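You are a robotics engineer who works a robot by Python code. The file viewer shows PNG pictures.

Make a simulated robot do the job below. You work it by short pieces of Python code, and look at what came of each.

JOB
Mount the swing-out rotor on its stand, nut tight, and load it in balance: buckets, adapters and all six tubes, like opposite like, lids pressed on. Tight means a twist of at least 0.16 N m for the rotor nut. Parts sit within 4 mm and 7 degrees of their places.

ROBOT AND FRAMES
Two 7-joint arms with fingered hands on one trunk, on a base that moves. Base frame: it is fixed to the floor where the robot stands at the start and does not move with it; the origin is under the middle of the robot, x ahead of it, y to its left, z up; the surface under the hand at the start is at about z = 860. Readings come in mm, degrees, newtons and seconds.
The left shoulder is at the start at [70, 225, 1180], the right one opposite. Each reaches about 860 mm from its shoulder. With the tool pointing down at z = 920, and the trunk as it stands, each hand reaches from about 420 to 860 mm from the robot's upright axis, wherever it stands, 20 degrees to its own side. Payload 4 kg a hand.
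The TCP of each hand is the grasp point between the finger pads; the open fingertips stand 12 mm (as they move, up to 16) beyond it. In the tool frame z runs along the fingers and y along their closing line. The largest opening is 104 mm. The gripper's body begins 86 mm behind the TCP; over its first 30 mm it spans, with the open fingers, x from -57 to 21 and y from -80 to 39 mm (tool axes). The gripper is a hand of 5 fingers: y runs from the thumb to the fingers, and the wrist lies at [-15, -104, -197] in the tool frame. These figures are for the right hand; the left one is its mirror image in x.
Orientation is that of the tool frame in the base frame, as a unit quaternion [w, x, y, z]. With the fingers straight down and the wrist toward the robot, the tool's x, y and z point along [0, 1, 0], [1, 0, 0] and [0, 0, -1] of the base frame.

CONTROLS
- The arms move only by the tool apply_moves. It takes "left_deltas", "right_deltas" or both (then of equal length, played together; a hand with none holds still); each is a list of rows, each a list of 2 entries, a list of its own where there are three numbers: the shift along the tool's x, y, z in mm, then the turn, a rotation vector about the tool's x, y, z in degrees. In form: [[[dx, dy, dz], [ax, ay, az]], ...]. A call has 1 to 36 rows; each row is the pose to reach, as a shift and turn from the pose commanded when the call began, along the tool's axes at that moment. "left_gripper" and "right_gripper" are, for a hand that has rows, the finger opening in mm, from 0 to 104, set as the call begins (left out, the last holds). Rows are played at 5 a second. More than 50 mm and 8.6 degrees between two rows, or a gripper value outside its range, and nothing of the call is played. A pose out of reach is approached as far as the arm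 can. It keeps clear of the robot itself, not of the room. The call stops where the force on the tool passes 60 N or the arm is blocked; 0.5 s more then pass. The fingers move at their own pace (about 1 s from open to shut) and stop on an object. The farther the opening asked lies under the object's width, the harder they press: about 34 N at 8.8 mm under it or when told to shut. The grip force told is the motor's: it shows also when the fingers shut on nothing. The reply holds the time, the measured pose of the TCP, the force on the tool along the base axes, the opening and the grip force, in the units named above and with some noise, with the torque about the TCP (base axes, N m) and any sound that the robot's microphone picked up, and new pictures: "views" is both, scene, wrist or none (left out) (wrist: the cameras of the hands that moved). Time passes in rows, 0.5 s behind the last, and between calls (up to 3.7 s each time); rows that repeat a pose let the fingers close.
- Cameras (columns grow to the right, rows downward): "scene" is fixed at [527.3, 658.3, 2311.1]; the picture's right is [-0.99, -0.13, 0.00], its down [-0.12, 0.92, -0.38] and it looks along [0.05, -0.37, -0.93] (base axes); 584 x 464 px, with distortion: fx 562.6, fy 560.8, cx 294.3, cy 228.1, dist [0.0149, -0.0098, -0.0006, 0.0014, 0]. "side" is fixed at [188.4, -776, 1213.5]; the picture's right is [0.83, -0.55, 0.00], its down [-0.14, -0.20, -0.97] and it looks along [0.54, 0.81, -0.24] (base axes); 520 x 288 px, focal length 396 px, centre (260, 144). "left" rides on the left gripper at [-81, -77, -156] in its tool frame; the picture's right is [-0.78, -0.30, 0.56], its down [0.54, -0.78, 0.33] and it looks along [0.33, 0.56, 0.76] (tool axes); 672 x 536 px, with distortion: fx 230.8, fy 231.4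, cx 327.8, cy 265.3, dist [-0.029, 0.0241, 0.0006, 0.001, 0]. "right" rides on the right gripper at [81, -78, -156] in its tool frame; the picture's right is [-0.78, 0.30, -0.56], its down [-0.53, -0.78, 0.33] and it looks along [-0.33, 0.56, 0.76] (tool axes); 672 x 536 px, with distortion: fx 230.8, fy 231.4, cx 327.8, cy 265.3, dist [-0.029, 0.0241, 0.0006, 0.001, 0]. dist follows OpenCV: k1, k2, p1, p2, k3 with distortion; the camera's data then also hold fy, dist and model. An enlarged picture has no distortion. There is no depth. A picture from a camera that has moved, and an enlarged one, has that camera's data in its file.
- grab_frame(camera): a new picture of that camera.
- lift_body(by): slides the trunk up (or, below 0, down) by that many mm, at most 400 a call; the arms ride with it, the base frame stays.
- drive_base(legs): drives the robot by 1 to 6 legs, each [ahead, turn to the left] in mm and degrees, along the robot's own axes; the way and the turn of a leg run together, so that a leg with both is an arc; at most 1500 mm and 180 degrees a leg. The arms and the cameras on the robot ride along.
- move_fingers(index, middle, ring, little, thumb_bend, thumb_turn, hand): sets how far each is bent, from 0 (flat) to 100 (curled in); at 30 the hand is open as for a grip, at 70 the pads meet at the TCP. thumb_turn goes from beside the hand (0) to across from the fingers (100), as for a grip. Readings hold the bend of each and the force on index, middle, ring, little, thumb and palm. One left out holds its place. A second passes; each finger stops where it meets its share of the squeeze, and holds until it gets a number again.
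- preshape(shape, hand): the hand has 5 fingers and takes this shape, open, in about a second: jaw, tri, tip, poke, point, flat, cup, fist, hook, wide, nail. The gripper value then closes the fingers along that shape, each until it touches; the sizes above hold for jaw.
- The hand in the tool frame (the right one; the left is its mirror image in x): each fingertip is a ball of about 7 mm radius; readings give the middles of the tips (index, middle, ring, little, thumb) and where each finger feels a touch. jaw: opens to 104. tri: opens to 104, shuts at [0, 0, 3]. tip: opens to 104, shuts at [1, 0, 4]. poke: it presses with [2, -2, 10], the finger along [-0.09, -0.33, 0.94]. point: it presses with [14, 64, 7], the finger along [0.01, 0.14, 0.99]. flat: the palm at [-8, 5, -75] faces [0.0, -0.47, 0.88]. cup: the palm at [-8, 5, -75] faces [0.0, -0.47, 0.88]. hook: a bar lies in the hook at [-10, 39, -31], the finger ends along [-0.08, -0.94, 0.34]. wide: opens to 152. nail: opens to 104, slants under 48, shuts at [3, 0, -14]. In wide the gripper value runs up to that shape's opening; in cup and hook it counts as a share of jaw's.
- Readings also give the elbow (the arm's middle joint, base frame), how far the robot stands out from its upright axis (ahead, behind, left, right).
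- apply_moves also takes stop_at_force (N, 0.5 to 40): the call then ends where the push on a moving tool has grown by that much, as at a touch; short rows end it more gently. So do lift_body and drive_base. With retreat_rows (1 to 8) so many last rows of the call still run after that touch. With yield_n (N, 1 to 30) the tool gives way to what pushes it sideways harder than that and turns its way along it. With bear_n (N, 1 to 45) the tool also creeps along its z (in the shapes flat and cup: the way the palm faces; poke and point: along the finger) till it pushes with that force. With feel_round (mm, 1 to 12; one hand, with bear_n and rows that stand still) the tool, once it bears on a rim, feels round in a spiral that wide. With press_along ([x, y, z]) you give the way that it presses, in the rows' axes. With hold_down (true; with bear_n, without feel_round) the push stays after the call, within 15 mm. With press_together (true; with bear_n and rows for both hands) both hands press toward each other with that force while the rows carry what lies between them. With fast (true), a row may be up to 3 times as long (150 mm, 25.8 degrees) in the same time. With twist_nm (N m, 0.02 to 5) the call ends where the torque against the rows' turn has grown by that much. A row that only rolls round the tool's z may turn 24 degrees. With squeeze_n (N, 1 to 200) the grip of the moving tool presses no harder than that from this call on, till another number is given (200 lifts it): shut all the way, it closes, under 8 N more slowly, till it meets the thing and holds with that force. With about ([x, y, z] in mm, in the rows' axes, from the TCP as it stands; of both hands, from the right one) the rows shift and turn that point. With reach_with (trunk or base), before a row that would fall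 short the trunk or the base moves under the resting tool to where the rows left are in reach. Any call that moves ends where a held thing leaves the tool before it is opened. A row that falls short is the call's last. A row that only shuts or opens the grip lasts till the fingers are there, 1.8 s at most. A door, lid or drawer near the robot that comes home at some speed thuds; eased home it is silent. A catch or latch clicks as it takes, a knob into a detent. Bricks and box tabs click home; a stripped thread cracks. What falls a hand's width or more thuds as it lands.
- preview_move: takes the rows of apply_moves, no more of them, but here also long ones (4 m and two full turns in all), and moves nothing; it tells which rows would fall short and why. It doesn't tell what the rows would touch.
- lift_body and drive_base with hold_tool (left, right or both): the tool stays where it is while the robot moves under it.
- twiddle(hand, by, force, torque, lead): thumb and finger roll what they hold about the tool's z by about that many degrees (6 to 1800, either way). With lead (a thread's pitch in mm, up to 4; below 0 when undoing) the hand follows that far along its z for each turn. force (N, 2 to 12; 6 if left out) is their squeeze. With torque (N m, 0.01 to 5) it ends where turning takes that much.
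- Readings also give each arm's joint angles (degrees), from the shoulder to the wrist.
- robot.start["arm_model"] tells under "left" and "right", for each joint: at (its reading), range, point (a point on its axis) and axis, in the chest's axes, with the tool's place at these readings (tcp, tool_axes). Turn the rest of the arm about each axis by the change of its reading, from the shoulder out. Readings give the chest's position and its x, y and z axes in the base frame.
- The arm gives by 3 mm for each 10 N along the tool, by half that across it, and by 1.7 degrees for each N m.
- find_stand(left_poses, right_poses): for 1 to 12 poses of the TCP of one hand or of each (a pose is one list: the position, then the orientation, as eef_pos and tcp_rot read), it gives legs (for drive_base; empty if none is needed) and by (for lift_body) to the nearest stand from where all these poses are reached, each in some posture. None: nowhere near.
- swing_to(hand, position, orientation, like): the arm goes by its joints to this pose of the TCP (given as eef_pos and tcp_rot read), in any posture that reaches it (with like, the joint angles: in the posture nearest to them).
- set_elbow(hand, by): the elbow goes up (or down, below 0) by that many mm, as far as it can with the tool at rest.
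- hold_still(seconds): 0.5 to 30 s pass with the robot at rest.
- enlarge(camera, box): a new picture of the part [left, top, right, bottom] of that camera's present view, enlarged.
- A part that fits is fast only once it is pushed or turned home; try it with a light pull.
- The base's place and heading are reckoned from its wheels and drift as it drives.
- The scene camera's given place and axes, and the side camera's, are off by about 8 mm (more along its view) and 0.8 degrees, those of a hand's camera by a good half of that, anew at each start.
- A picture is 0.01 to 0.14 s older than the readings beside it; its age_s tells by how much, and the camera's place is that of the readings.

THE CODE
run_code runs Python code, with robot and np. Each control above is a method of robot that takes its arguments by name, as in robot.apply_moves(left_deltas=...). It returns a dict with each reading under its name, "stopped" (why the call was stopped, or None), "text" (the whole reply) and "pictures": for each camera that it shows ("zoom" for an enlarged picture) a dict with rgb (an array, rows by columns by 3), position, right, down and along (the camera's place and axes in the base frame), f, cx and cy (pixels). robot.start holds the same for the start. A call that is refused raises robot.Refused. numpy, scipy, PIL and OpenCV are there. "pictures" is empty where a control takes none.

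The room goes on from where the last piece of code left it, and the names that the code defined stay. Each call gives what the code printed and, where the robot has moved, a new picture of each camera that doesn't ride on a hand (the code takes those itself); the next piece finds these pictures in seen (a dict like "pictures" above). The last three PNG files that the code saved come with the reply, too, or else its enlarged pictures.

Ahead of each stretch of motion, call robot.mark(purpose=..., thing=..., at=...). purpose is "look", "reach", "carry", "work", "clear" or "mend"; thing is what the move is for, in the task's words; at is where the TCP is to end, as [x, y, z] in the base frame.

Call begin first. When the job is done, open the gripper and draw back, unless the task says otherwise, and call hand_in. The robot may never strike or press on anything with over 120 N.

Request:
begin()

```text
The code runs in /workdir/runs/start0.
time: 0.0
left_eef_pos: [526.0, 309.1, 1130.4]
left_tcp_rot: [0.0, 0.707, 0.708, 0.0]
left_wrist_force: [-0.9, -0.2, -0.2]
left_moment: [0.02, -0.02, -0.02]
left_gripper_width: 103.7
left_gripper_force: 0.0
left_shape: jaw
left_bend: [30.0, 30.0, 30.0, 30.0, 30.0, 97.0]
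left_finger forces: [0.0, 0.1, 0.0, 0.0, 0.0, 0.0]
left_fingertips: [[-5.5, 57.5, 3.0], [11.3, 58.8, 4.0], [28.3, 60.3, -0.1], [43.5, 56.8, -19.6], [-0.1, -58.5, 1.7]]
left_joint angles: [63.7, 50.7, -24.4, 111.4, 59.5, -108.8, 33.8]
left_elbow: [271.6, 473.3, 1102.0]
right_eef_pos: [500.1, -102.0, 1182.7]
right_tcp_rot: [0.0, 0.707, 0.707, -0.001]
right_wrist_force: [-0.4, -0.4, 0.4]
right_moment: [0.01, -0.03, 0.0]
right_gripper_width: 103.8
right_gripper_force: 0.1
right_shape: jaw
right_bend: [30.0, 30.0, 30.0, 30.0, 30.0, 97.0]
right_finger forces: [0.0, 0.1, 0.1, 0.1, 0.0, 0.0]
right_fingertips: [[6.1, 57.6, 3.3], [-11.4, 58.7, 3.8], [-27.6, 59.0, 0.3], [-42.7, 57.3, -17.9], [0.3, -58.8, 1.6]]
right_joint angles: [101.7, 33.7, -65.7, 111.0, -106.6, 105.8, -109.5]
right_elbow: [343.8, -395.1, 1246.6]
trunk travel left (down, up): [-675.0, 265.0]
robot x, y, heading: [-1.2, -2.7, 0.2]
stands out: [602.0, 270.0, 556.0, 466.0]
chest position: [0.5, 0.7, 1179.4]
chest axes: [[1.0, 0.0, -0.0002], [0.0, 1.0, -0.0001], [0.0002, 0.0001, 1.0]]
at 0 s; pictures: scene, side
```

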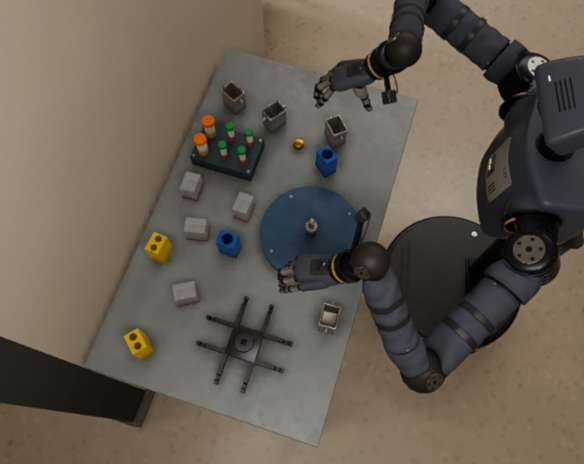

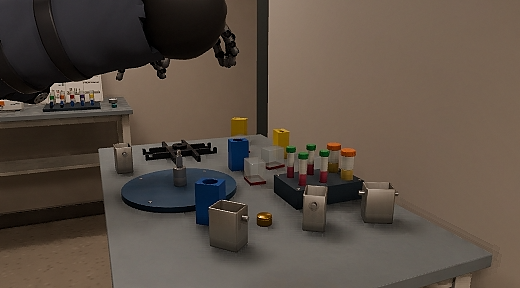

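```python
import numpy as np, cv2, os, json
from PIL import Image
print(robot.start.keys())
print(robot.start['arm_model'])
for k,v in robot.start['pictures'].items():
    print(k,{a:b for a,b in v.items() if a!='rgb'})
def save(p,name,s=1):
    im=Image.fromarray(p['rgb'] if isinstance(p,dict) else p)
    if s!=1: im=im.resize((int(im.width*s),int(im.height*s)),Image.LANCZOS)
    im.save(name)
r=robot.enlarge(camera='scene',box=[170,60,370,220]); z1=r['pictures']['zoom']; print({a:b for a,b in z1.items() if a!='rgb'}, z1['rgb'].shape); save(z1,'a.png')
r=robot.enlarge(camera='scene',box=[120,160,320,320]); z2=r['pictures']['zoom']; save(z2,'b.png')
r=robot.enlarge(camera='scene',box=[170,260,370,420]); z3=r['pictures']['zoom']; save(z3,'c.png')
print(os.getcwd(), os.listdir('.'))
```

```text
dict_keys(['stopped', 'text', 'time', 'left_eef_pos', 'left_tcp_rot', 'left_wrist_force', 'left_moment', 'left_gripper_width', 'left_gripper_force', 'left_shape', 'left_bend', 'left_finger forces', 'left_fingertips', 'left_joint angles', 'left_elbow', 'right_eef_pos', 'right_tcp_rot', 'right_wrist_force', 'right_moment', 'right_gripper_width', 'right_gripper_force', 'right_shape', 'right_bend', 'right_finger forces', 'right_fingertips', 'right_joint angles', 'right_elbow', 'trunk travel left (down, up)', 'robot x, y, heading', 'stands out', 'chest position', 'chest axes', 'pictures', 'arm_model'])
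{'left': {'at': [63.75, 50.7, -24.39, 111.36, 59.45, -108.81, 33.77], 'range': [[-66.0, 170.0], [-23.0, 147.0], [-147.0, 147.0], [2.0, 144.0], [-164.0, 164.0], [-115.0, 115.0], [-172.0, 172.0]], 'point': [[69.8, 154.9, 0.1], [69.8, 224.9, 0.1], [126.0, 301.5, -27.6], [271.0, 475.1, -78.8], [329.8, 435.5, -6.6], [421.5, 324.7, 147.6], [454.6, 324.7, 103.6]], 'axis': [[0.0, -1.0, -0.0001], [0.4422, -0.0001, 0.8969], [-0.568, -0.7739, 0.28], [0.4496, -0.5767, -0.6821], [-0.4352, 0.5254, -0.7311], [-0.4433, -0.8318, -0.334], [-0.6015, -0.0002, 0.7989]], 'slides': [False, False, False, False, False, False, False], 'tcp': [525.9, 309.7, -49.7], 'tool_axes': [[-0.0009, 1.0, -0.0004], [1.0, 0.0009, -0.0004], [-0.0004, -0.0004, -1.0]]}, 'right': {'at': [101.67, 33.68, -65.69, 110.96, -106.65, 105.84, -109.51], 'range': [[-66.0, 170.0], [-23.0, 147.0], [-147.0, 147.0], [2.0, 144.0], [-164.0, 164.0], [-115.0, 115.0], [-172.0, 172.0]], 'point': [[69.8, -155.1, 0.1], [69.8, -225.1, 0.1], [150.4, -280.0, 16.7], [346.9, -393.0, 65.8], [374.3, -308.0, 113.4], [393.9, -116.9, 200.2], [426.9, -116.9, 156.3]], 'axis': [[0.0, -1.0, -0.0001], [0.2025, 0.0001, -0.9793], [0.8149, -0.5546, 0.1685], [-0.4081, -0.3426, 0.8462], [0.0929, 0.9065, 0.4119], [-0.7532, 0.3346, -0.5664], [0.6012, 0.0004, -0.7991]], 'slides': [False, False, False, False, False, False, False], 'tcp': [498.2, -101.8, 2.9], 'tool_axes': [[0.0002, 1.0, 0.0006], [1.0, -0.0002, -0.0008], [-0.0008, 0.0006, -1.0]]}}
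scene {'position': array([ 527.3,  658.3, 2311.1]), 'right': array([-0.9913, -0.1315,  0.    ]), 'down': array([-0.1218,  0.9185, -0.3761]), 'along': array([ 0.0495, -0.3729, -0.9266]), 'f': 562.6, 'cx': 294.3, 'cy': 228.1, 'fy': 560.8, 'dist': array([ 0.0149, -0.0098, -0.0006,  0.0014,  0.    ]), 'model': 'radial', 'age_s': 0.023}
right {'position': array([ 421.6,  -21. , 1339.7]), 'right': array([ 0.2956, -0.7764,  0.5565]), 'down': array([-0.7773, -0.5341, -0.3323]), 'along': array([ 0.5553, -0.3344, -0.7615]), 'f': 230.8, 'cx': 327.8, 'cy': 265.3, 'fy': 231.4, 'dist': array([-0.029 ,  0.0241,  0.0006,  0.001 ,  0.    ]), 'model': 'radial', 'age_s': 0.021}
left {'position': array([ 449.2,  229.3, 1286.7]), 'right': array([-0.2946, -0.7762, -0.5575]), 'down': array([-0.7769,  0.5342, -0.3333]), 'along': array([ 0.5565,  0.335 , -0.7603]), 'f': 230.8, 'cx': 327.8, 'cy': 265.3, 'fy': 231.4, 'dist': array([-0.029 ,  0.0241,  0.0006,  0.001 ,  0.    ]), 'model': 'radial', 'age_s': 0.014}
side {'position': array([ 188.4, -776. , 1213.5]), 'right': array([ 0.8335, -0.5525,  0.    ]), 'down': array([-0.1351, -0.2038, -0.9696]), 'along': array([ 0.5358,  0.8082, -0.2446]), 'f': 395.6, 'cx': 260.0, 'cy': 144.0, 'age_s': 0.042}
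{'position': array([ 527.3,  658.3, 2311.1]), 'right': array([-0.9913, -0.1315,  0.    ]), 'down': array([-0.1218,  0.9185, -0.3761]), 'along': array([ 0.0495, -0.3729, -0.9266]), 'f': 1622.3, 'cx': 362.1, 'cy': 485.4, 'age_s': 0.023} (462, 584, 3)
/workdir/runs/start0 ['now.json', '.link', '.new', 'a.png', '.mark', 'c.png', '.shown', 'printed.txt', 'pics', 'b.png']
at 0 s; pictures: a.png, b.png, c.png
```

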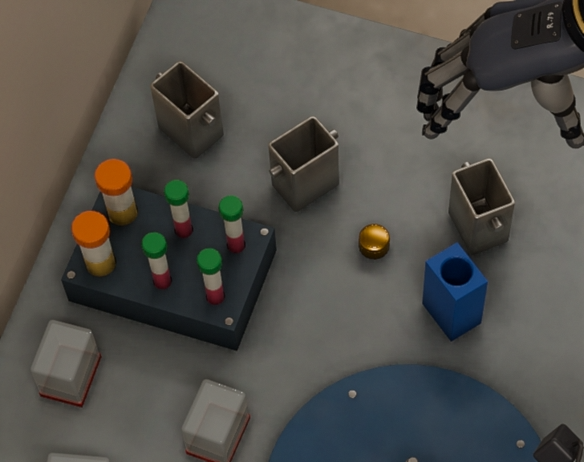

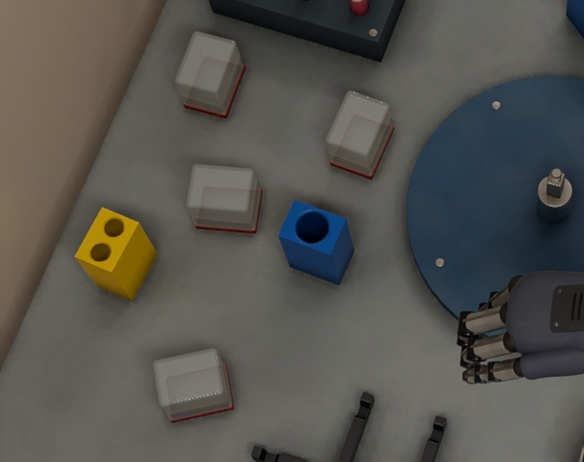

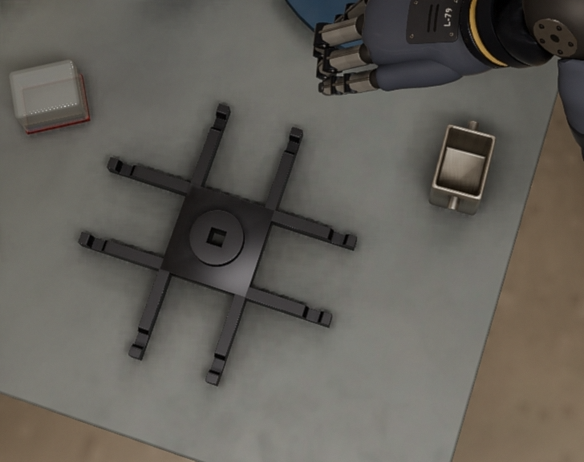

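```python
L0=robot.grab_frame(camera='left')['pictures']['left']; R0=robot.grab_frame(camera='right')['pictures']['right']
save(L0,'a.png',1.5); save(R0,'b.png',1.5)
r=robot.enlarge(camera='side',box=[100,100,270,230]); save(r['pictures']['zoom'],'c.png',1.5); print(r['pictures']['zoom']['rgb'].shape)
```

```text
(288, 520, 3)
at 0 s; pictures: a.png, b.png, c.png
```

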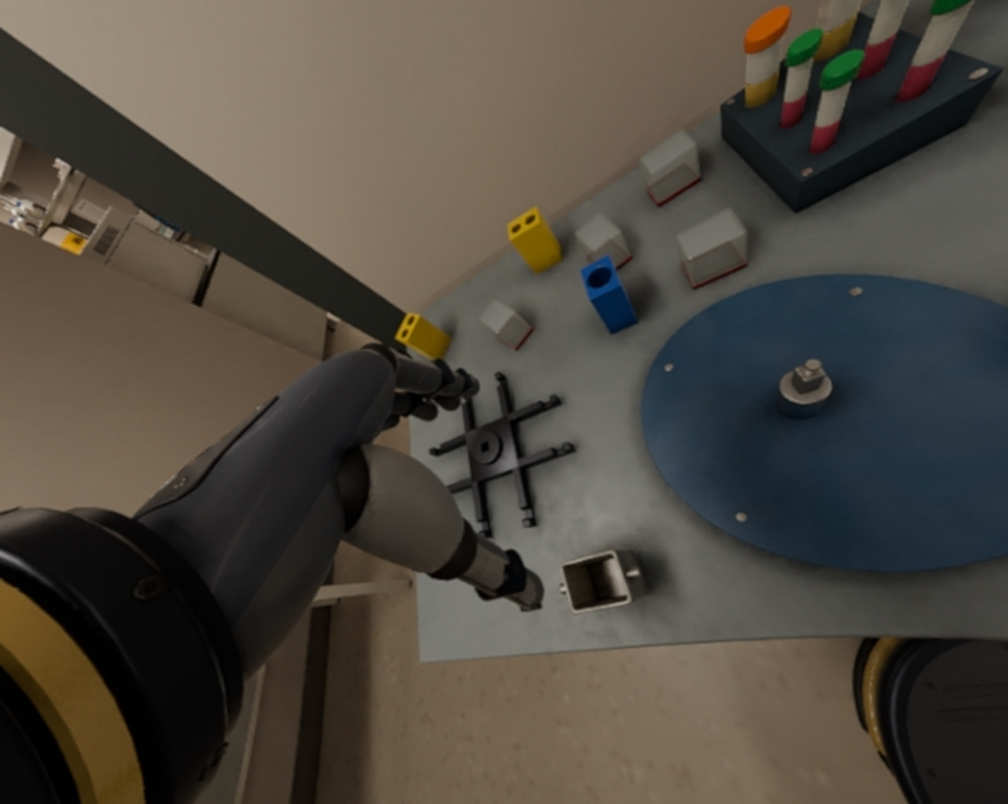

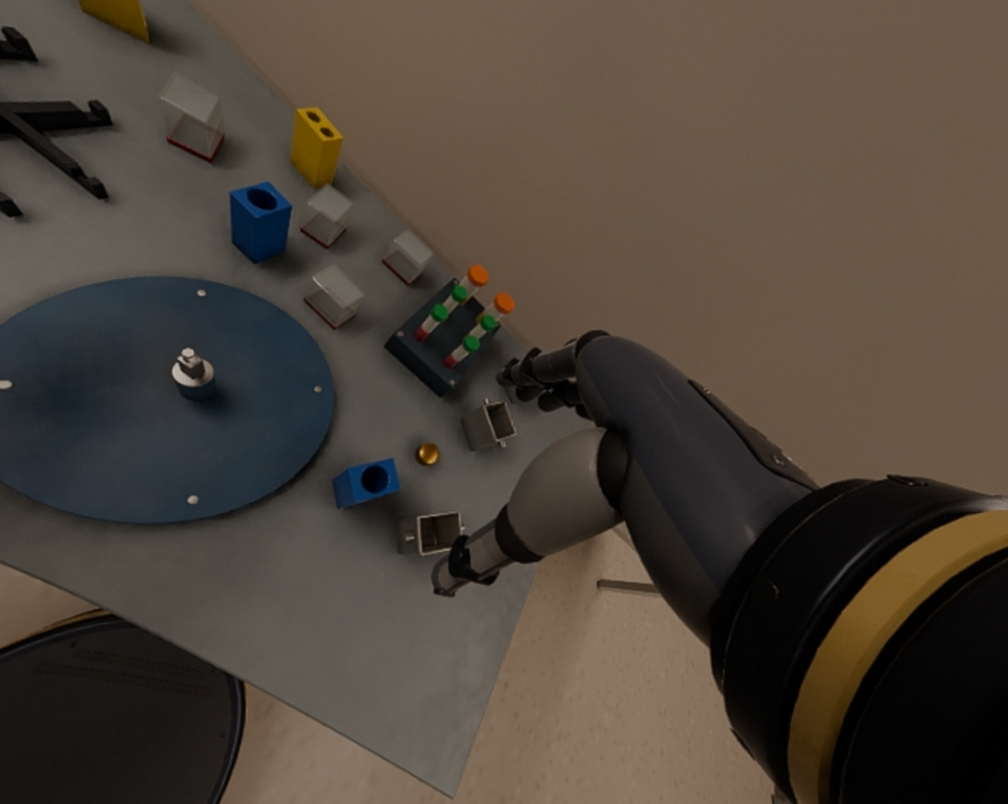

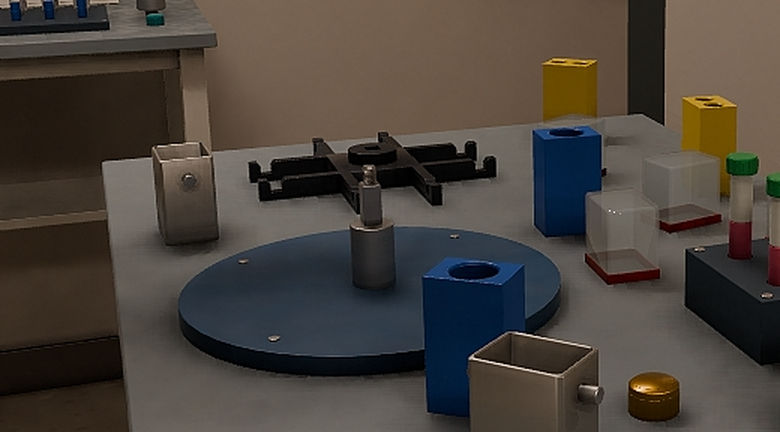

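```python
def Z(cam,box,name=None,s=1):
    p=robot.enlarge(camera=cam,box=[int(b) for b in box])['pictures']['zoom']
    if name: save(p,name,s)
    return p
s1=Z('side',[135,130,225,180],'a.png',2)
s2=Z('side',[195,190,290,255],'b.png',2)
s3=Z('side',[270,135,400,235],'c.png',2)
print(s1['rgb'].shape,s2['rgb'].shape,s3['rgb'].shape)
```

```text
(288, 520, 3) (288, 520, 3) (288, 520, 3)
at 0 s; pictures: a.png, b.png, c.png
```

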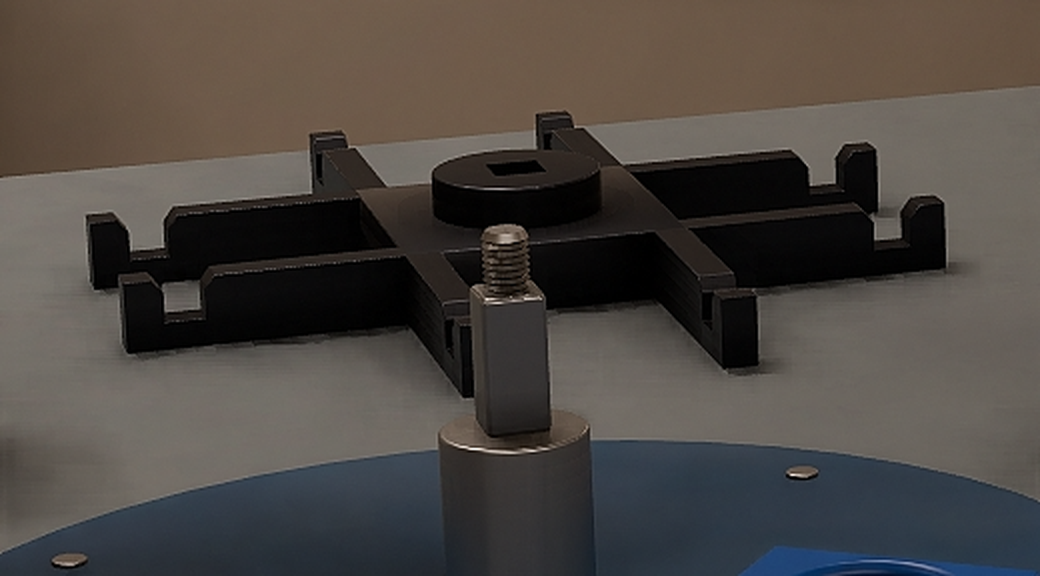

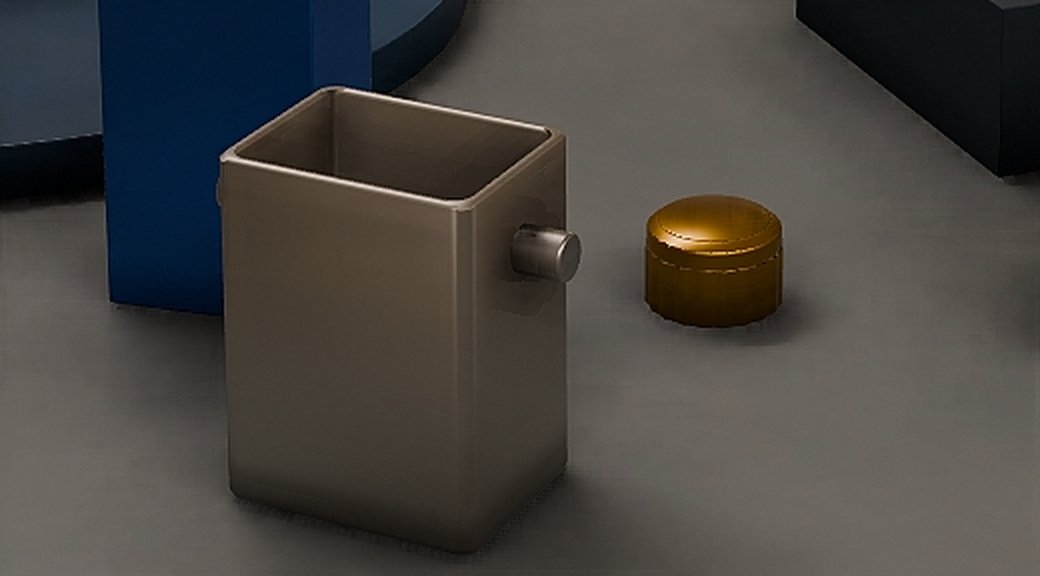

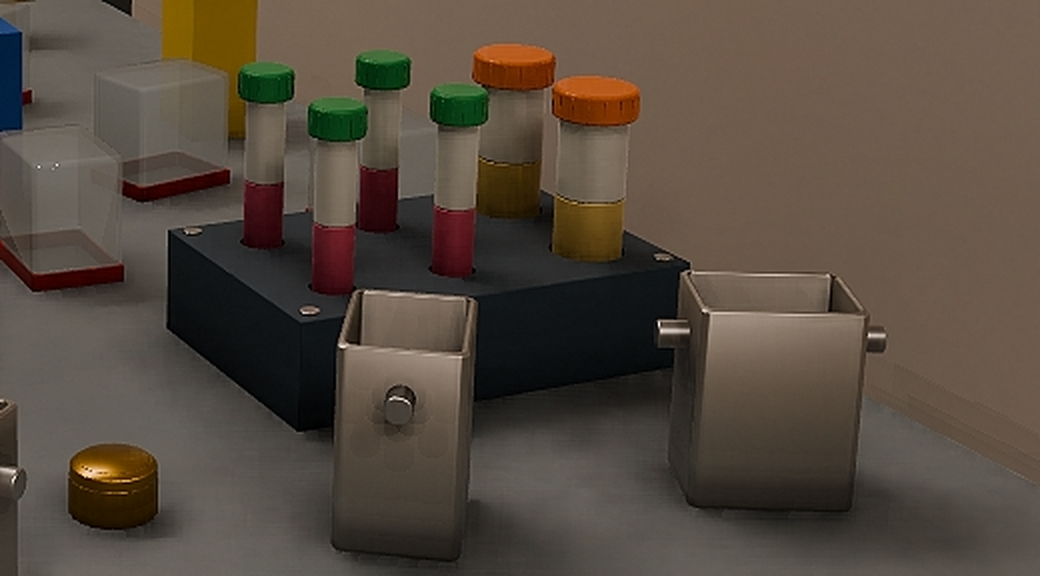

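```python
s4=Z('side',[220,110,310,190],'a.png',2)
s5=Z('scene',[190,295,295,395],'b.png',2)
s6=Z('scene',[260,185,360,265],'c.png',2)
```

```text
at 0 s; pictures: a.png, b.png, c.png
```

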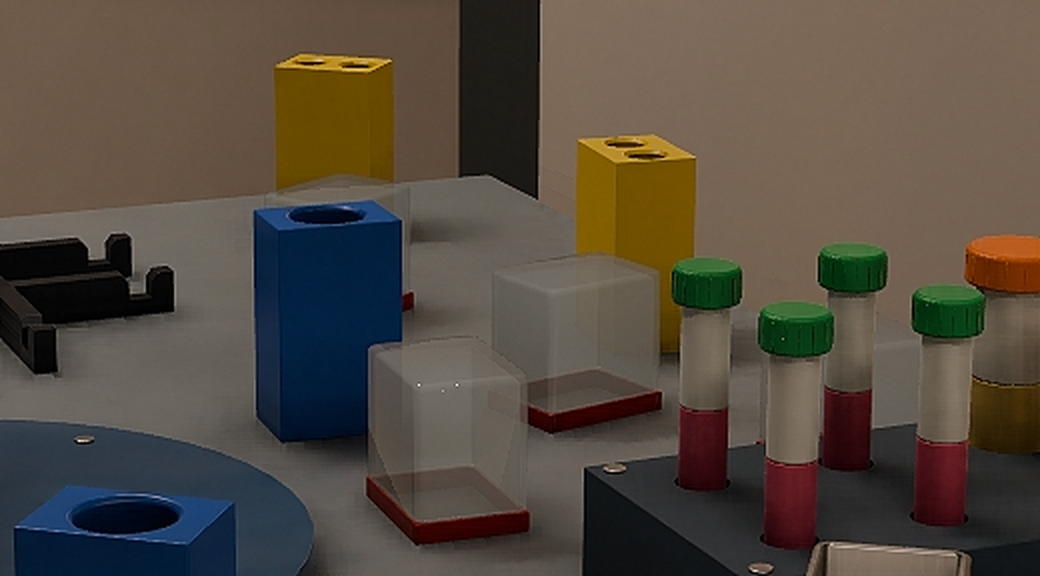

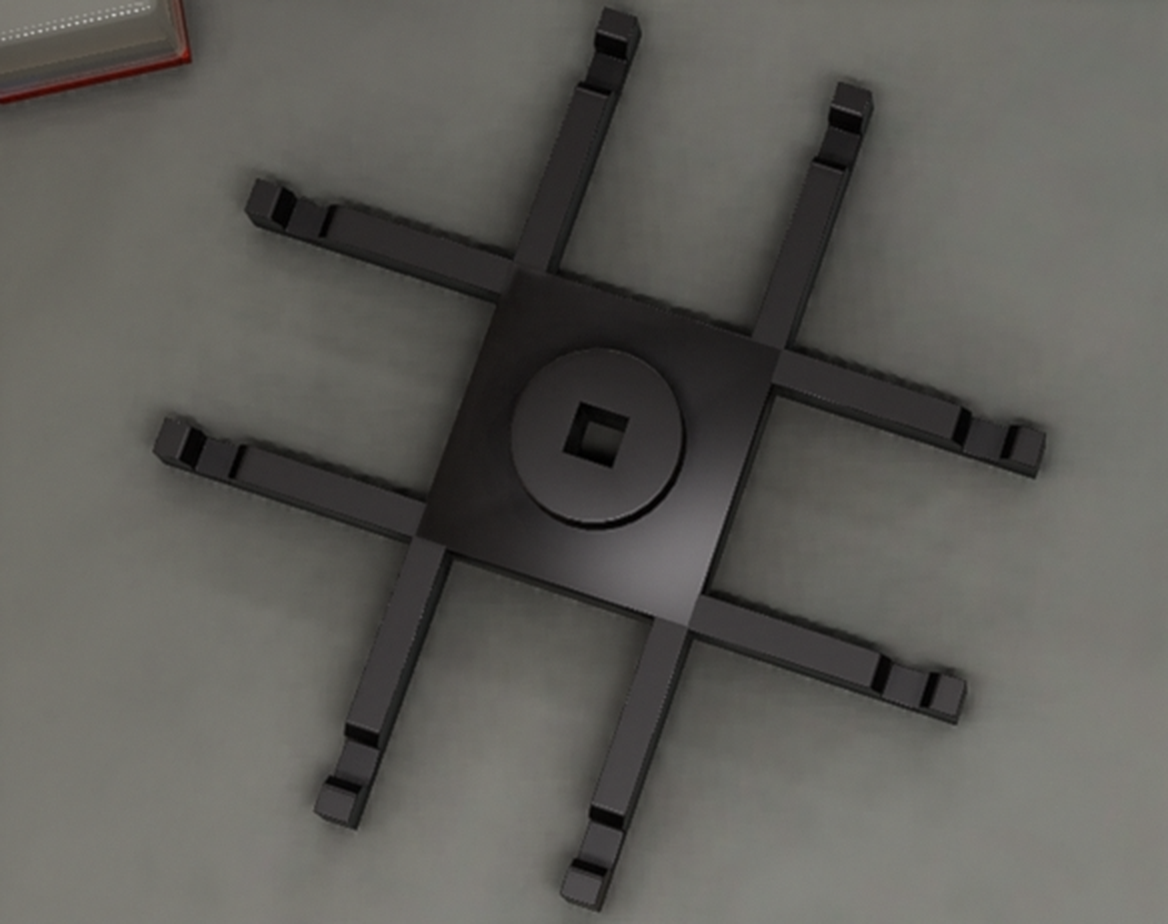

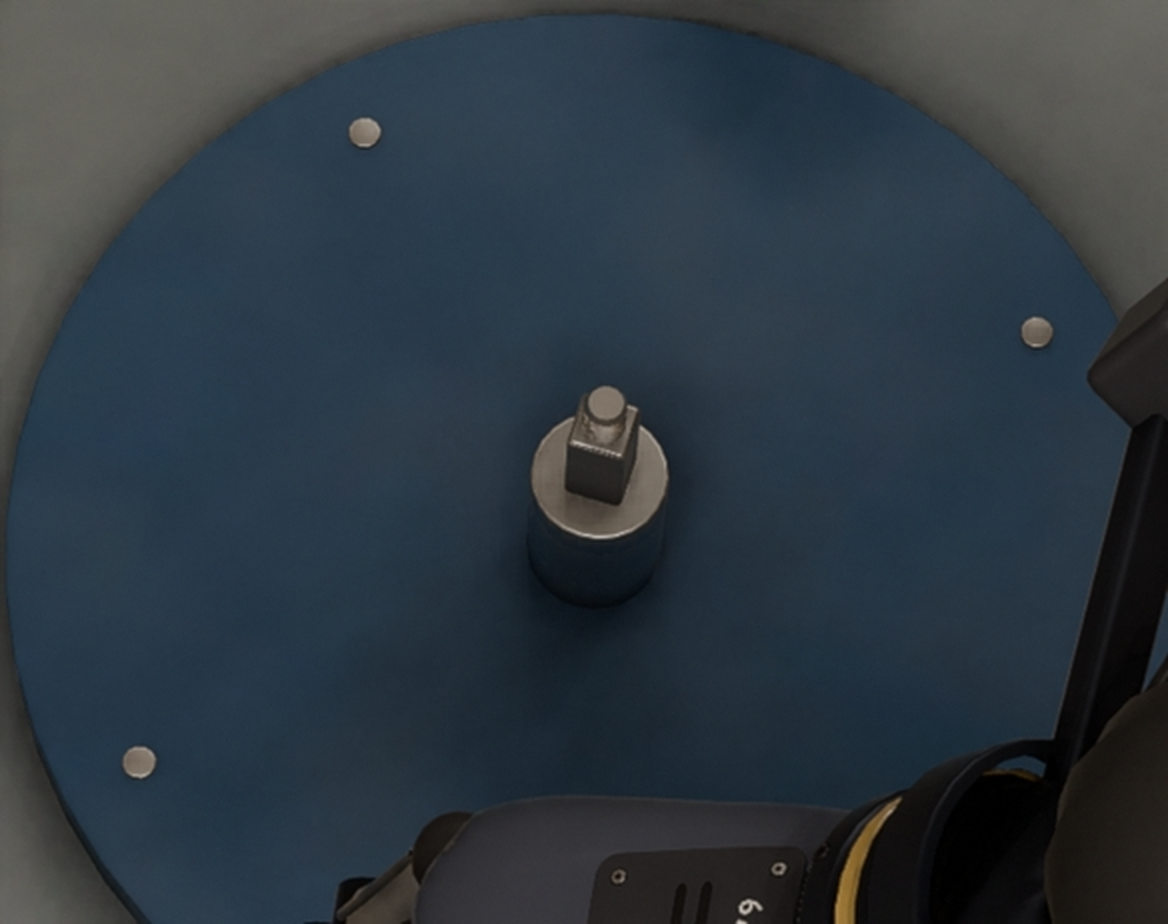

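```python
from scipy.spatial.transform import Rotation as Rot
from scipy.optimize import least_squares
from PIL import ImageDraw
def camR(p): return np.array([p['right'],p['down'],p['along']],float)  # rows
def orth(R):
    u,s,vt=np.linalg.svd(R); return u@vt
def Kmat(p): return np.array([[p['f'],0,p['cx']],[0,p.get('fy',p['f']),p['cy']],[0,0,1.]])
def norm_pt(p,uv):
    uv=np.array(uv,float).reshape(-1,1,2)
    d=p.get('dist',None)
    if d is None: d=np.zeros(5)
    return cv2.undistortPointsIter(uv,Kmat(p),np.array(d,float),None,None,(3,50,1e-9)).reshape(-1,2)
def ray(p,uv):
    n=norm_pt(p,uv)[0]; d=orth(camR(p)).T@np.array([n[0],n[1],1.]); return np.array(p['position'],float),d/np.linalg.norm(d)
def proj(p,X):
    X=np.array(X,float).reshape(-1,3); Xc=(X-p['position'])@orth(camR(p)).T
    d=p.get('dist',None)
    if d is None: d=np.zeros(5)
    uv,_=cv2.projectPoints(Xc,np.zeros(3),np.zeros(3),Kmat(p),np.array(d,float)); return uv.reshape(-1,2)
def tri(rays):
    A=np.zeros((3,3));b=np.zeros(3)
    for o,d in rays:
        M=np.eye(3)-np.outer(d,d);A+=M;b+=M@o
    X=np.linalg.solve(A,b); return X,[round(float(np.linalg.norm(np.cross(X-o,d))),1) for o,d in rays]
def onz(p,uv,z):
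    o,d=ray(p,uv); return o+d*(z-o[2])/d[2]
np.set_printoptions(precision=1,suppress=True,linewidth=170)
S0=robot.grab_frame(camera='scene')['pictures']['scene']; D0=robot.grab_frame(camera='side')['pictures']['side']
W={'scene':S0,'side':D0,'left':L0,'right':R0}
obs={'spin':{'scene':(312,220),'side':(179,151),'left':(813/1.5,365/1.5),'right':(188/1.5,353/1.5)},
's1':{'scene':(291,196),'left':(856/1.5,291/1.5),'right':(318/1.5,389/1.5)},
's2':{'scene':(349,213),'right':(193/1.5,499/1.5),'side':(150,202)},
's3':{'scene':(270,249),'left':(669/1.5,368/1.5),'right':(201/1.5,293/1.5),'side':(205,171)},
's4':{'left':(741/1.5,517/1.5),'right':(5/1.5,385/1.5),'side':(141,179)},
'nut':{'scene':(298,142),'right':(429/1.5,453/1.5),'side':(264,214)},
'r1':{'scene':(260.5,139.5),'left':(979/1.5,74/1.5),'right':(452/1.5,382/1.5)},
'r2':{'scene':(248.5,170),'left':(807/1.5,172/1.5),'right':(400/1.5,334/1.5)},
}
for k,o in obs.items():
    print(k,*tri([ray(W[c],uv) for c,uv in o.items()]))
p=Z('right',[100,210,160,270],'a.png'); print({a:b for a,b in p.items() if a!='rgb'},p['rgb'].shape)
p=Z('left',[510,230,570,290],'b.png'); print({a:b for a,b in p.items() if a!='rgb'},p['rgb'].shape)
```

```text
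spin [544.9 105.7 965.1] [19.9, 8.4, 10.1, 4.5]
s1 [616.5   5.  878.1] [19.4, 12.1, 7.7]
s2 [446.7  32.  883.3] [17.6, 10.0, 12.9]
s3 [644.6 172.7 879.4] [25.4, 13.3, 5.3, 9.6]
s4 [474.2 214.2 870.4] [1.2, 4.0, 3.0]
nut [ 614.2 -168.3  885.7] [20.5, 9.6, 12.1]
r1 [ 732.2 -154.3  894.2] [18.2, 7.2, 11.6]
r2 [746.9 -45.3 902.7] [20.3, 10.5, 10.3]
{'position': array([ 421.6,  -21. , 1339.7]), 'right': array([ 0.3, -0.8,  0.6]), 'down': array([-0.8, -0.5, -0.3]), 'along': array([ 0.6, -0.3, -0.8]), 'f': 2050.1, 'cx': 2109.0, 'cy': 495.8, 'age_s': 0.021} (538, 672, 3)
{'position': array([ 449.2,  229.3, 1286.7]), 'right': array([-0.3, -0.8, -0.6]), 'down': array([-0.8,  0.5, -0.3]), 'along': array([ 0.6,  0.3, -0.8]), 'f': 2059.1, 'cx': -1561.9, 'cy': 317.3, 'age_s': 0.014} (538, 672, 3)
at 0 s; pictures: a.png, b.png
```

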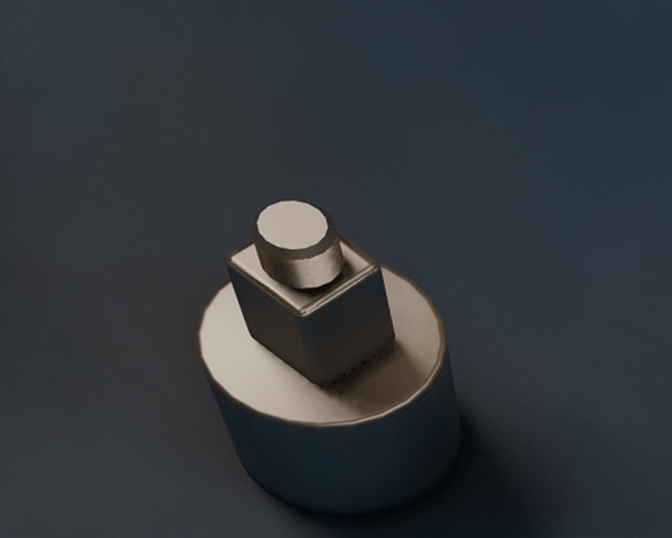

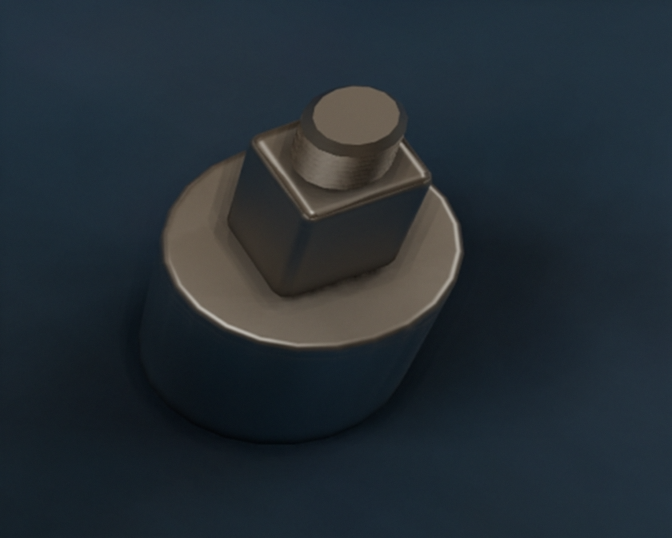

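```python
def zoom_at(cam,uv,half):
    W_,H_={'scene':(584,464),'side':(520,288),'left':(672,536),'right':(672,536)}[cam]
    hx=half; hy=half*H_/W_
    if cam=='side': hx=half*W_/H_; hy=half
    l=int(round(uv[0]-hx)); t=int(round(uv[1]-hy)); r=int(round(uv[0]+hx)); b=int(round(uv[1]+hy))
    if l<0: r-=l; l=0
    if t<0: b-=t; t=0
    if r>W_: l-=r-W_; r=W_
    if b>H_: t-=b-H_; b=H_
    return robot.enlarge(camera=cam,box=[l,t,r,b])['pictures']['zoom']
def w2z(pw,pz,uv):
    n=norm_pt(pw,uv)[0]; return np.array([n[0]*pz['f']+pz['cx'],n[1]*pz['f']+pz['cy']])
def blob(pz,uv,rad=60):
    g=pz['rgb'].astype(float)[:,:,0]
    u,v=int(uv[0]),int(uv[1]); l=max(0,u-rad);t=max(0,v-rad)
    c=cv2.GaussianBlur(g[t:v+rad,l:u+rad],(0,0),1.0)
    bg=np.median(c); hi=np.percentile(c,99.5)
    m=(c>bg+0.35*(hi-bg)).astype(np.uint8)
    n,lab,st,cen=cv2.connectedComponentsWithStats(m)
    best=None
    for i in range(1,n):
        if st[i,4]<15: continue
        d=np.hypot(cen[i][0]+l-uv[0],cen[i][1]+t-uv[1])
        if best is None or d<best[0]: best=(d,i)
    if best is None: return np.array(uv)
    ys,xs=np.nonzero(lab==best[1]); hull=cv2.convexHull(np.c_[xs,ys]); M=cv2.moments(hull)
    return np.array([M['m10']/M['m00']+l,M['m01']/M['m00']+t])
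def tile(pz,uv,rad=50,s=2,label=''):
    u,v=int(round(uv[0])),int(round(uv[1]))
    im=Image.fromarray(pz['rgb']).crop((u-rad,v-rad,u+rad,v+rad)).resize((2*rad*s,2*rad*s),Image.BICUBIC)
    d=ImageDraw.Draw(im); x=(uv[0]-(u-rad)+0.5)*s; y=(uv[1]-(v-rad)+0.5)*s
    d.line([x-5,y,x+5,y],fill=(255,0,0)); d.line([x,y-5,x,y+5],fill=(255,0,0)); d.text((2,2),label,fill=(255,255,0))
    return im
def mosaic(ts,n,name):
    w,h=ts[0].size; im=Image.new('RGB',(w*n,h*((len(ts)+n-1)//n)))
    for i,t in enumerate(ts): im.paste(t,((i%n)*w,(i//n)*h))
    im.save(name)
obs['r1']['side']=(304,188); obs['r2']['side']=(281,176.5)
obs['r3']={'scene':(194,154),'left':(731/1.5,102/1.5)}
OB=[] ; ts=[]
for k,o in obs.items():
    if k in('nut','spin'): continue
    for c,uv in o.items():
        pz=zoom_at(c,uv,45 if c!='side' else 24); q=w2z(W[c],pz,uv); b=blob(pz,q,45)
        OB.append([k,c,pz,b]); ts.append(tile(pz,b,label=f'{len(OB)-1} {k} {c}'))
mosaic(ts,6,'a.png')
```

```text
at 0 s; pictures: a.png
```

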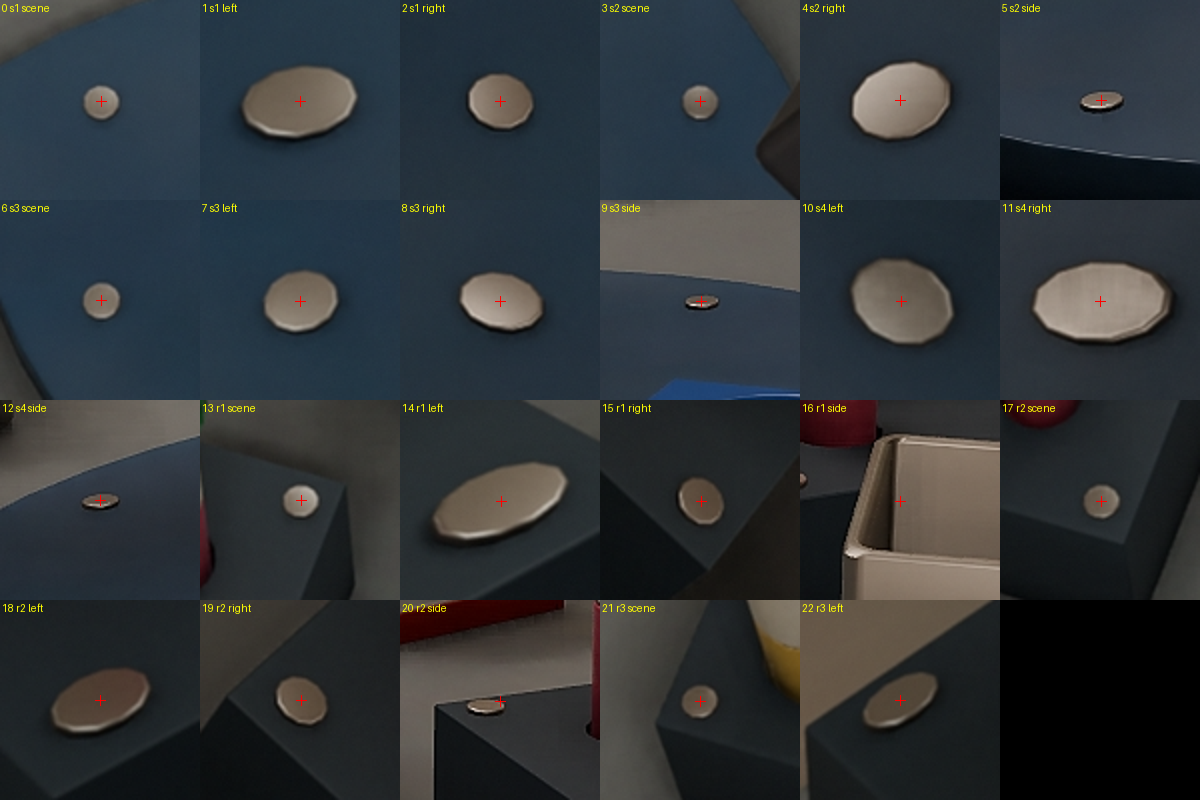

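```python
pz=zoom_at('side',(297,188),24); b=blob(pz,w2z(D0,pz,(296,189)),20); OB[16]=['r1','side',pz,b]
pz=OB[20][2]; OB[20][3]=OB[20][3]+np.array([-7.2,2.9])
def panel(pz,uv,rad=150,s=1,label='',grid=50):
    u,v=int(round(uv[0])),int(round(uv[1])); 
    im=Image.fromarray(pz['rgb']).crop((u-rad,v-rad,u+rad,v+rad)).resize((int(2*rad*s),int(2*rad*s)),Image.BICUBIC)
    d=ImageDraw.Draw(im); d.text((2,2),label,fill=(255,255,0))
    return im,(u-rad,v-rad,s)
class Mos:
    def __init__(s,items,n,name,size=400,gain=1.0):
        # items: (pz,uv,rad,label)
        s.items=items;s.n=n;s.size=size;s.meta=[];ts=[]
        for pz,uv,rad,label in items:
            pp=dict(pz); 
            if gain!=1: pp['rgb']=(255*(pz['rgb']/255.)**(1/gain)).astype(np.uint8)
            im,m=panel(pp,uv,rad,size/(2*rad),label); ts.append(im.resize((size,size))); s.meta.append(m)
        mosaic(ts,n,name)
    def pt(s,x,y):
        i=int(y//s.size)*s.n+int(x//s.size); l,t,sc=s.meta[i]
        return s.items[i][0],np.array([l+(x%s.size+0.5)/sc-0.5,t+(y%s.size+0.5)/sc-0.5])
def item(cam,uv,halfw,label,zoomhalf=None):
    pz=zoom_at(cam,uv,zoomhalf or (max(45,halfw*1.3) if cam!='side' else max(24,halfw))); q=w2z(W[cam],pz,uv)
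    return (pz,q,int(halfw*pz['f']/W[cam]['f']),label+' '+cam)
its=[item('scene',(228,242),18,'B1'),item('side',(238,153),20,'B1'),item('left',(608/1.5,292/1.5),30,'B1'),item('right',(260/1.5,222/1.5),32,'B1'),
item('scene',(327,160),18,'B2'),item('side',(210,200),24,'B2'),item('scene',(158,247),18,'Y1'),item('right',(367/1.5,483/1.5),30,'B2')]
M1=Mos(its,4,'a.png',size=350,gain=1.3)
its=[item('side',(281,140),20,'Y1'),item('left',(535/1.5,238/1.5),28,'Y1'),item('right',(317/1.5,147/1.5),32,'Y1'),item('scene',(138,343),18,'Y2'),item('side',(239,127),16,'Y2'),item('left',(423/1.5,336/1.5),24,'Y2'),item('scene',(312,224),10,'sp'),item('side',(179,158),12,'sp')]
M2=Mos(its,4,'b.png',size=350,gain=1.3)
```

```text
at 0 s; pictures: a.png, b.png
```

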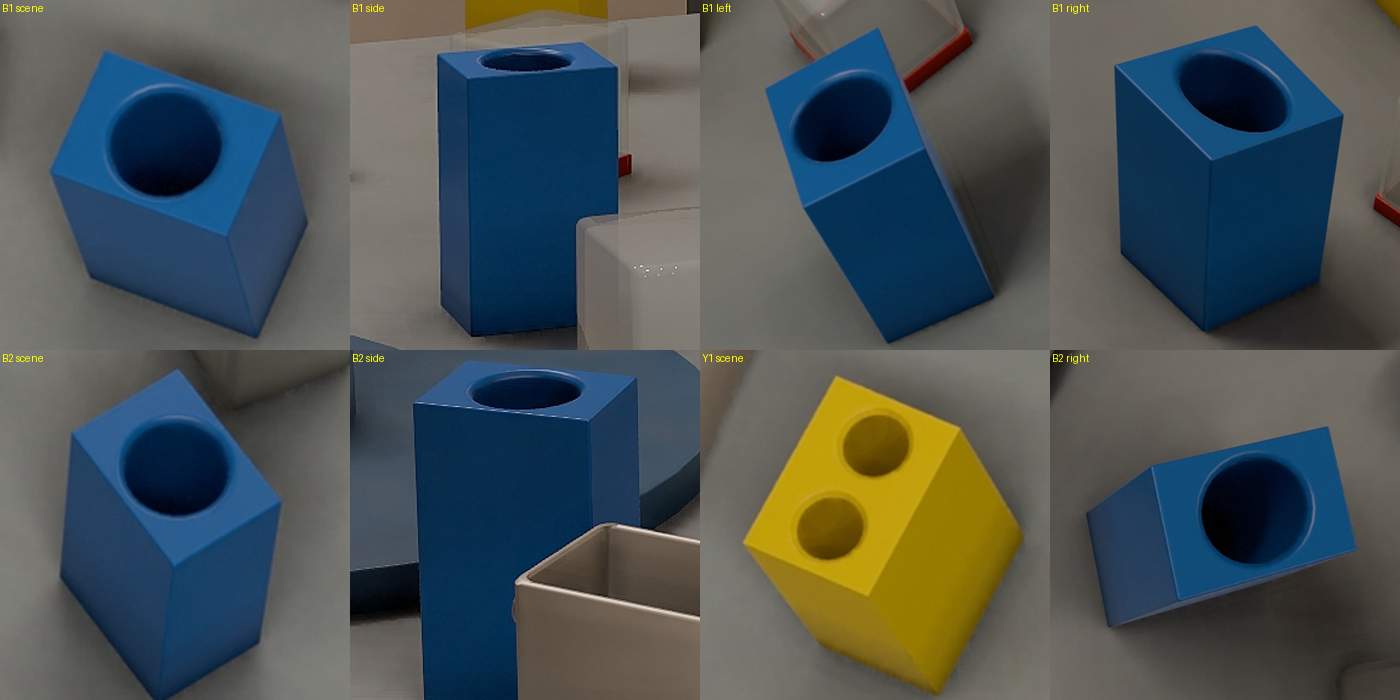

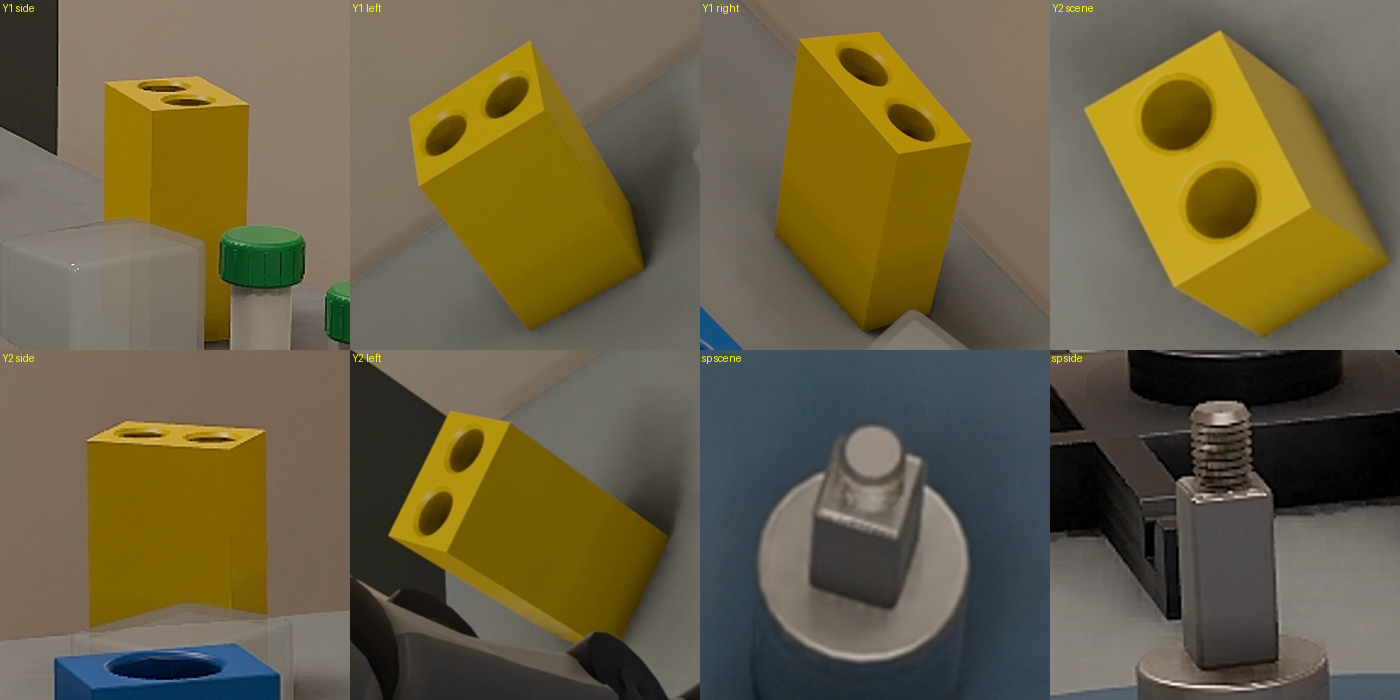

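```python
def slim(p): return {k:v for k,v in p.items() if k!='rgb'}
OBS=[]  # (name,cam,pic,uv,sigma_mm)
for k,c,pz,b in OB: OBS.append((k,c,slim(pz),np.array(b),0.25))
p=Z('right',[100,210,160,270]); OBS.append(('spin','right',slim(p),np.array([293,224.]),0.2))
p=Z('left',[510,230,570,290]); OBS.append(('spin','left',slim(p),np.array([356,115.]),0.2))
for c,xy in (('scene',(873,452)),('side',(1221,408))):
    pz,uv=M2.pt(*xy); OBS.append(('spin',c,slim(pz),uv,0.25))
picks=[(M1,'B1','scene',[(105,51),(280,114),(229,236),(51,171)],[(90,277),(258,338),(308,222)]),
(M1,'B1','side',[(437,54),(583,43),(617,66),(468,80)],[(441,305),(472,336)]),
(M1,'B1','left',[(766,89),(879,28),(924,147),(805,208)],[(889,343),(994,297)]),
(M1,'B1','right',[(1115,66),(1256,26),(1343,114),(1212,160)],[(1121,254),(1206,331),(1319,282)]),
(M1,'B2','scene',[(178,369),(280,500),(174,567),(72,434)],[(61,577),(260,642)]),
(M1,'B2','side',[(414,403),(467,361),(637,377),(590,421)],[]),
(M1,'Y1','scene',[(836,376),(961,428),(868,596),(743,542)],[(938,695),(1024,537)]),
(M1,'B2','right',[(1153,466),(1328,427),(1356,549),(1179,599)],[(1087,514),(1110,628)]),
(M2,'Y1','side',[(105,83),(199,76),(249,103),(152,111)],[]),
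(M2,'Y1','left',[(409,118),(531,40),(544,110),(420,185)],[(530,331),(644,268)]),
(M2,'Y1','right',[(799,39),(878,31),(971,142),(898,154)],[(776,234),(864,331)]),
(M2,'Y2','scene',[(1084,109),(1220,30),(1310,207),(1175,287)],[(1263,337),(1391,261)]),
(M2,'Y2','side',[(87,441),(122,421),(266,429),(231,449)],[]),
(M2,'Y2','left',[(451,411),(510,423),(447,551),(388,536)],[(669,537)])]
for M,n,c,top,bot in picks:
    if c=='scene':
        T=np.array([onz(*M.pt(*xy),940) for xy in top]); e=np.roll(T,-1,0)-T
        print(n,T.mean(0),np.linalg.norm(e,axis=1),np.degrees(np.arctan2(e[:,1],e[:,0])))
```

```text
B1 [770.5 159.3 940. ] [51.3 37.  51.8 36.9] [ 166.7   78.1  -13.4 -102.7]
B2 [ 539.6 -126.2  940. ] [51.2 37.5 51.5 37.5] [ 130.8   42.7  -49.2 -137.7]
Y1 [952.7 195.3 940. ] [38.1 52.  37.9 51.7] [ 164.3   74.2  -16.2 -105.6]
Y2 [944.9 452.4 940. ] [37.7 51.9 37.1 52. ] [-140.5  128.9   39.6  -50.4]
at 0 s; pictures: 058_zoom.png, 059_zoom.png
```

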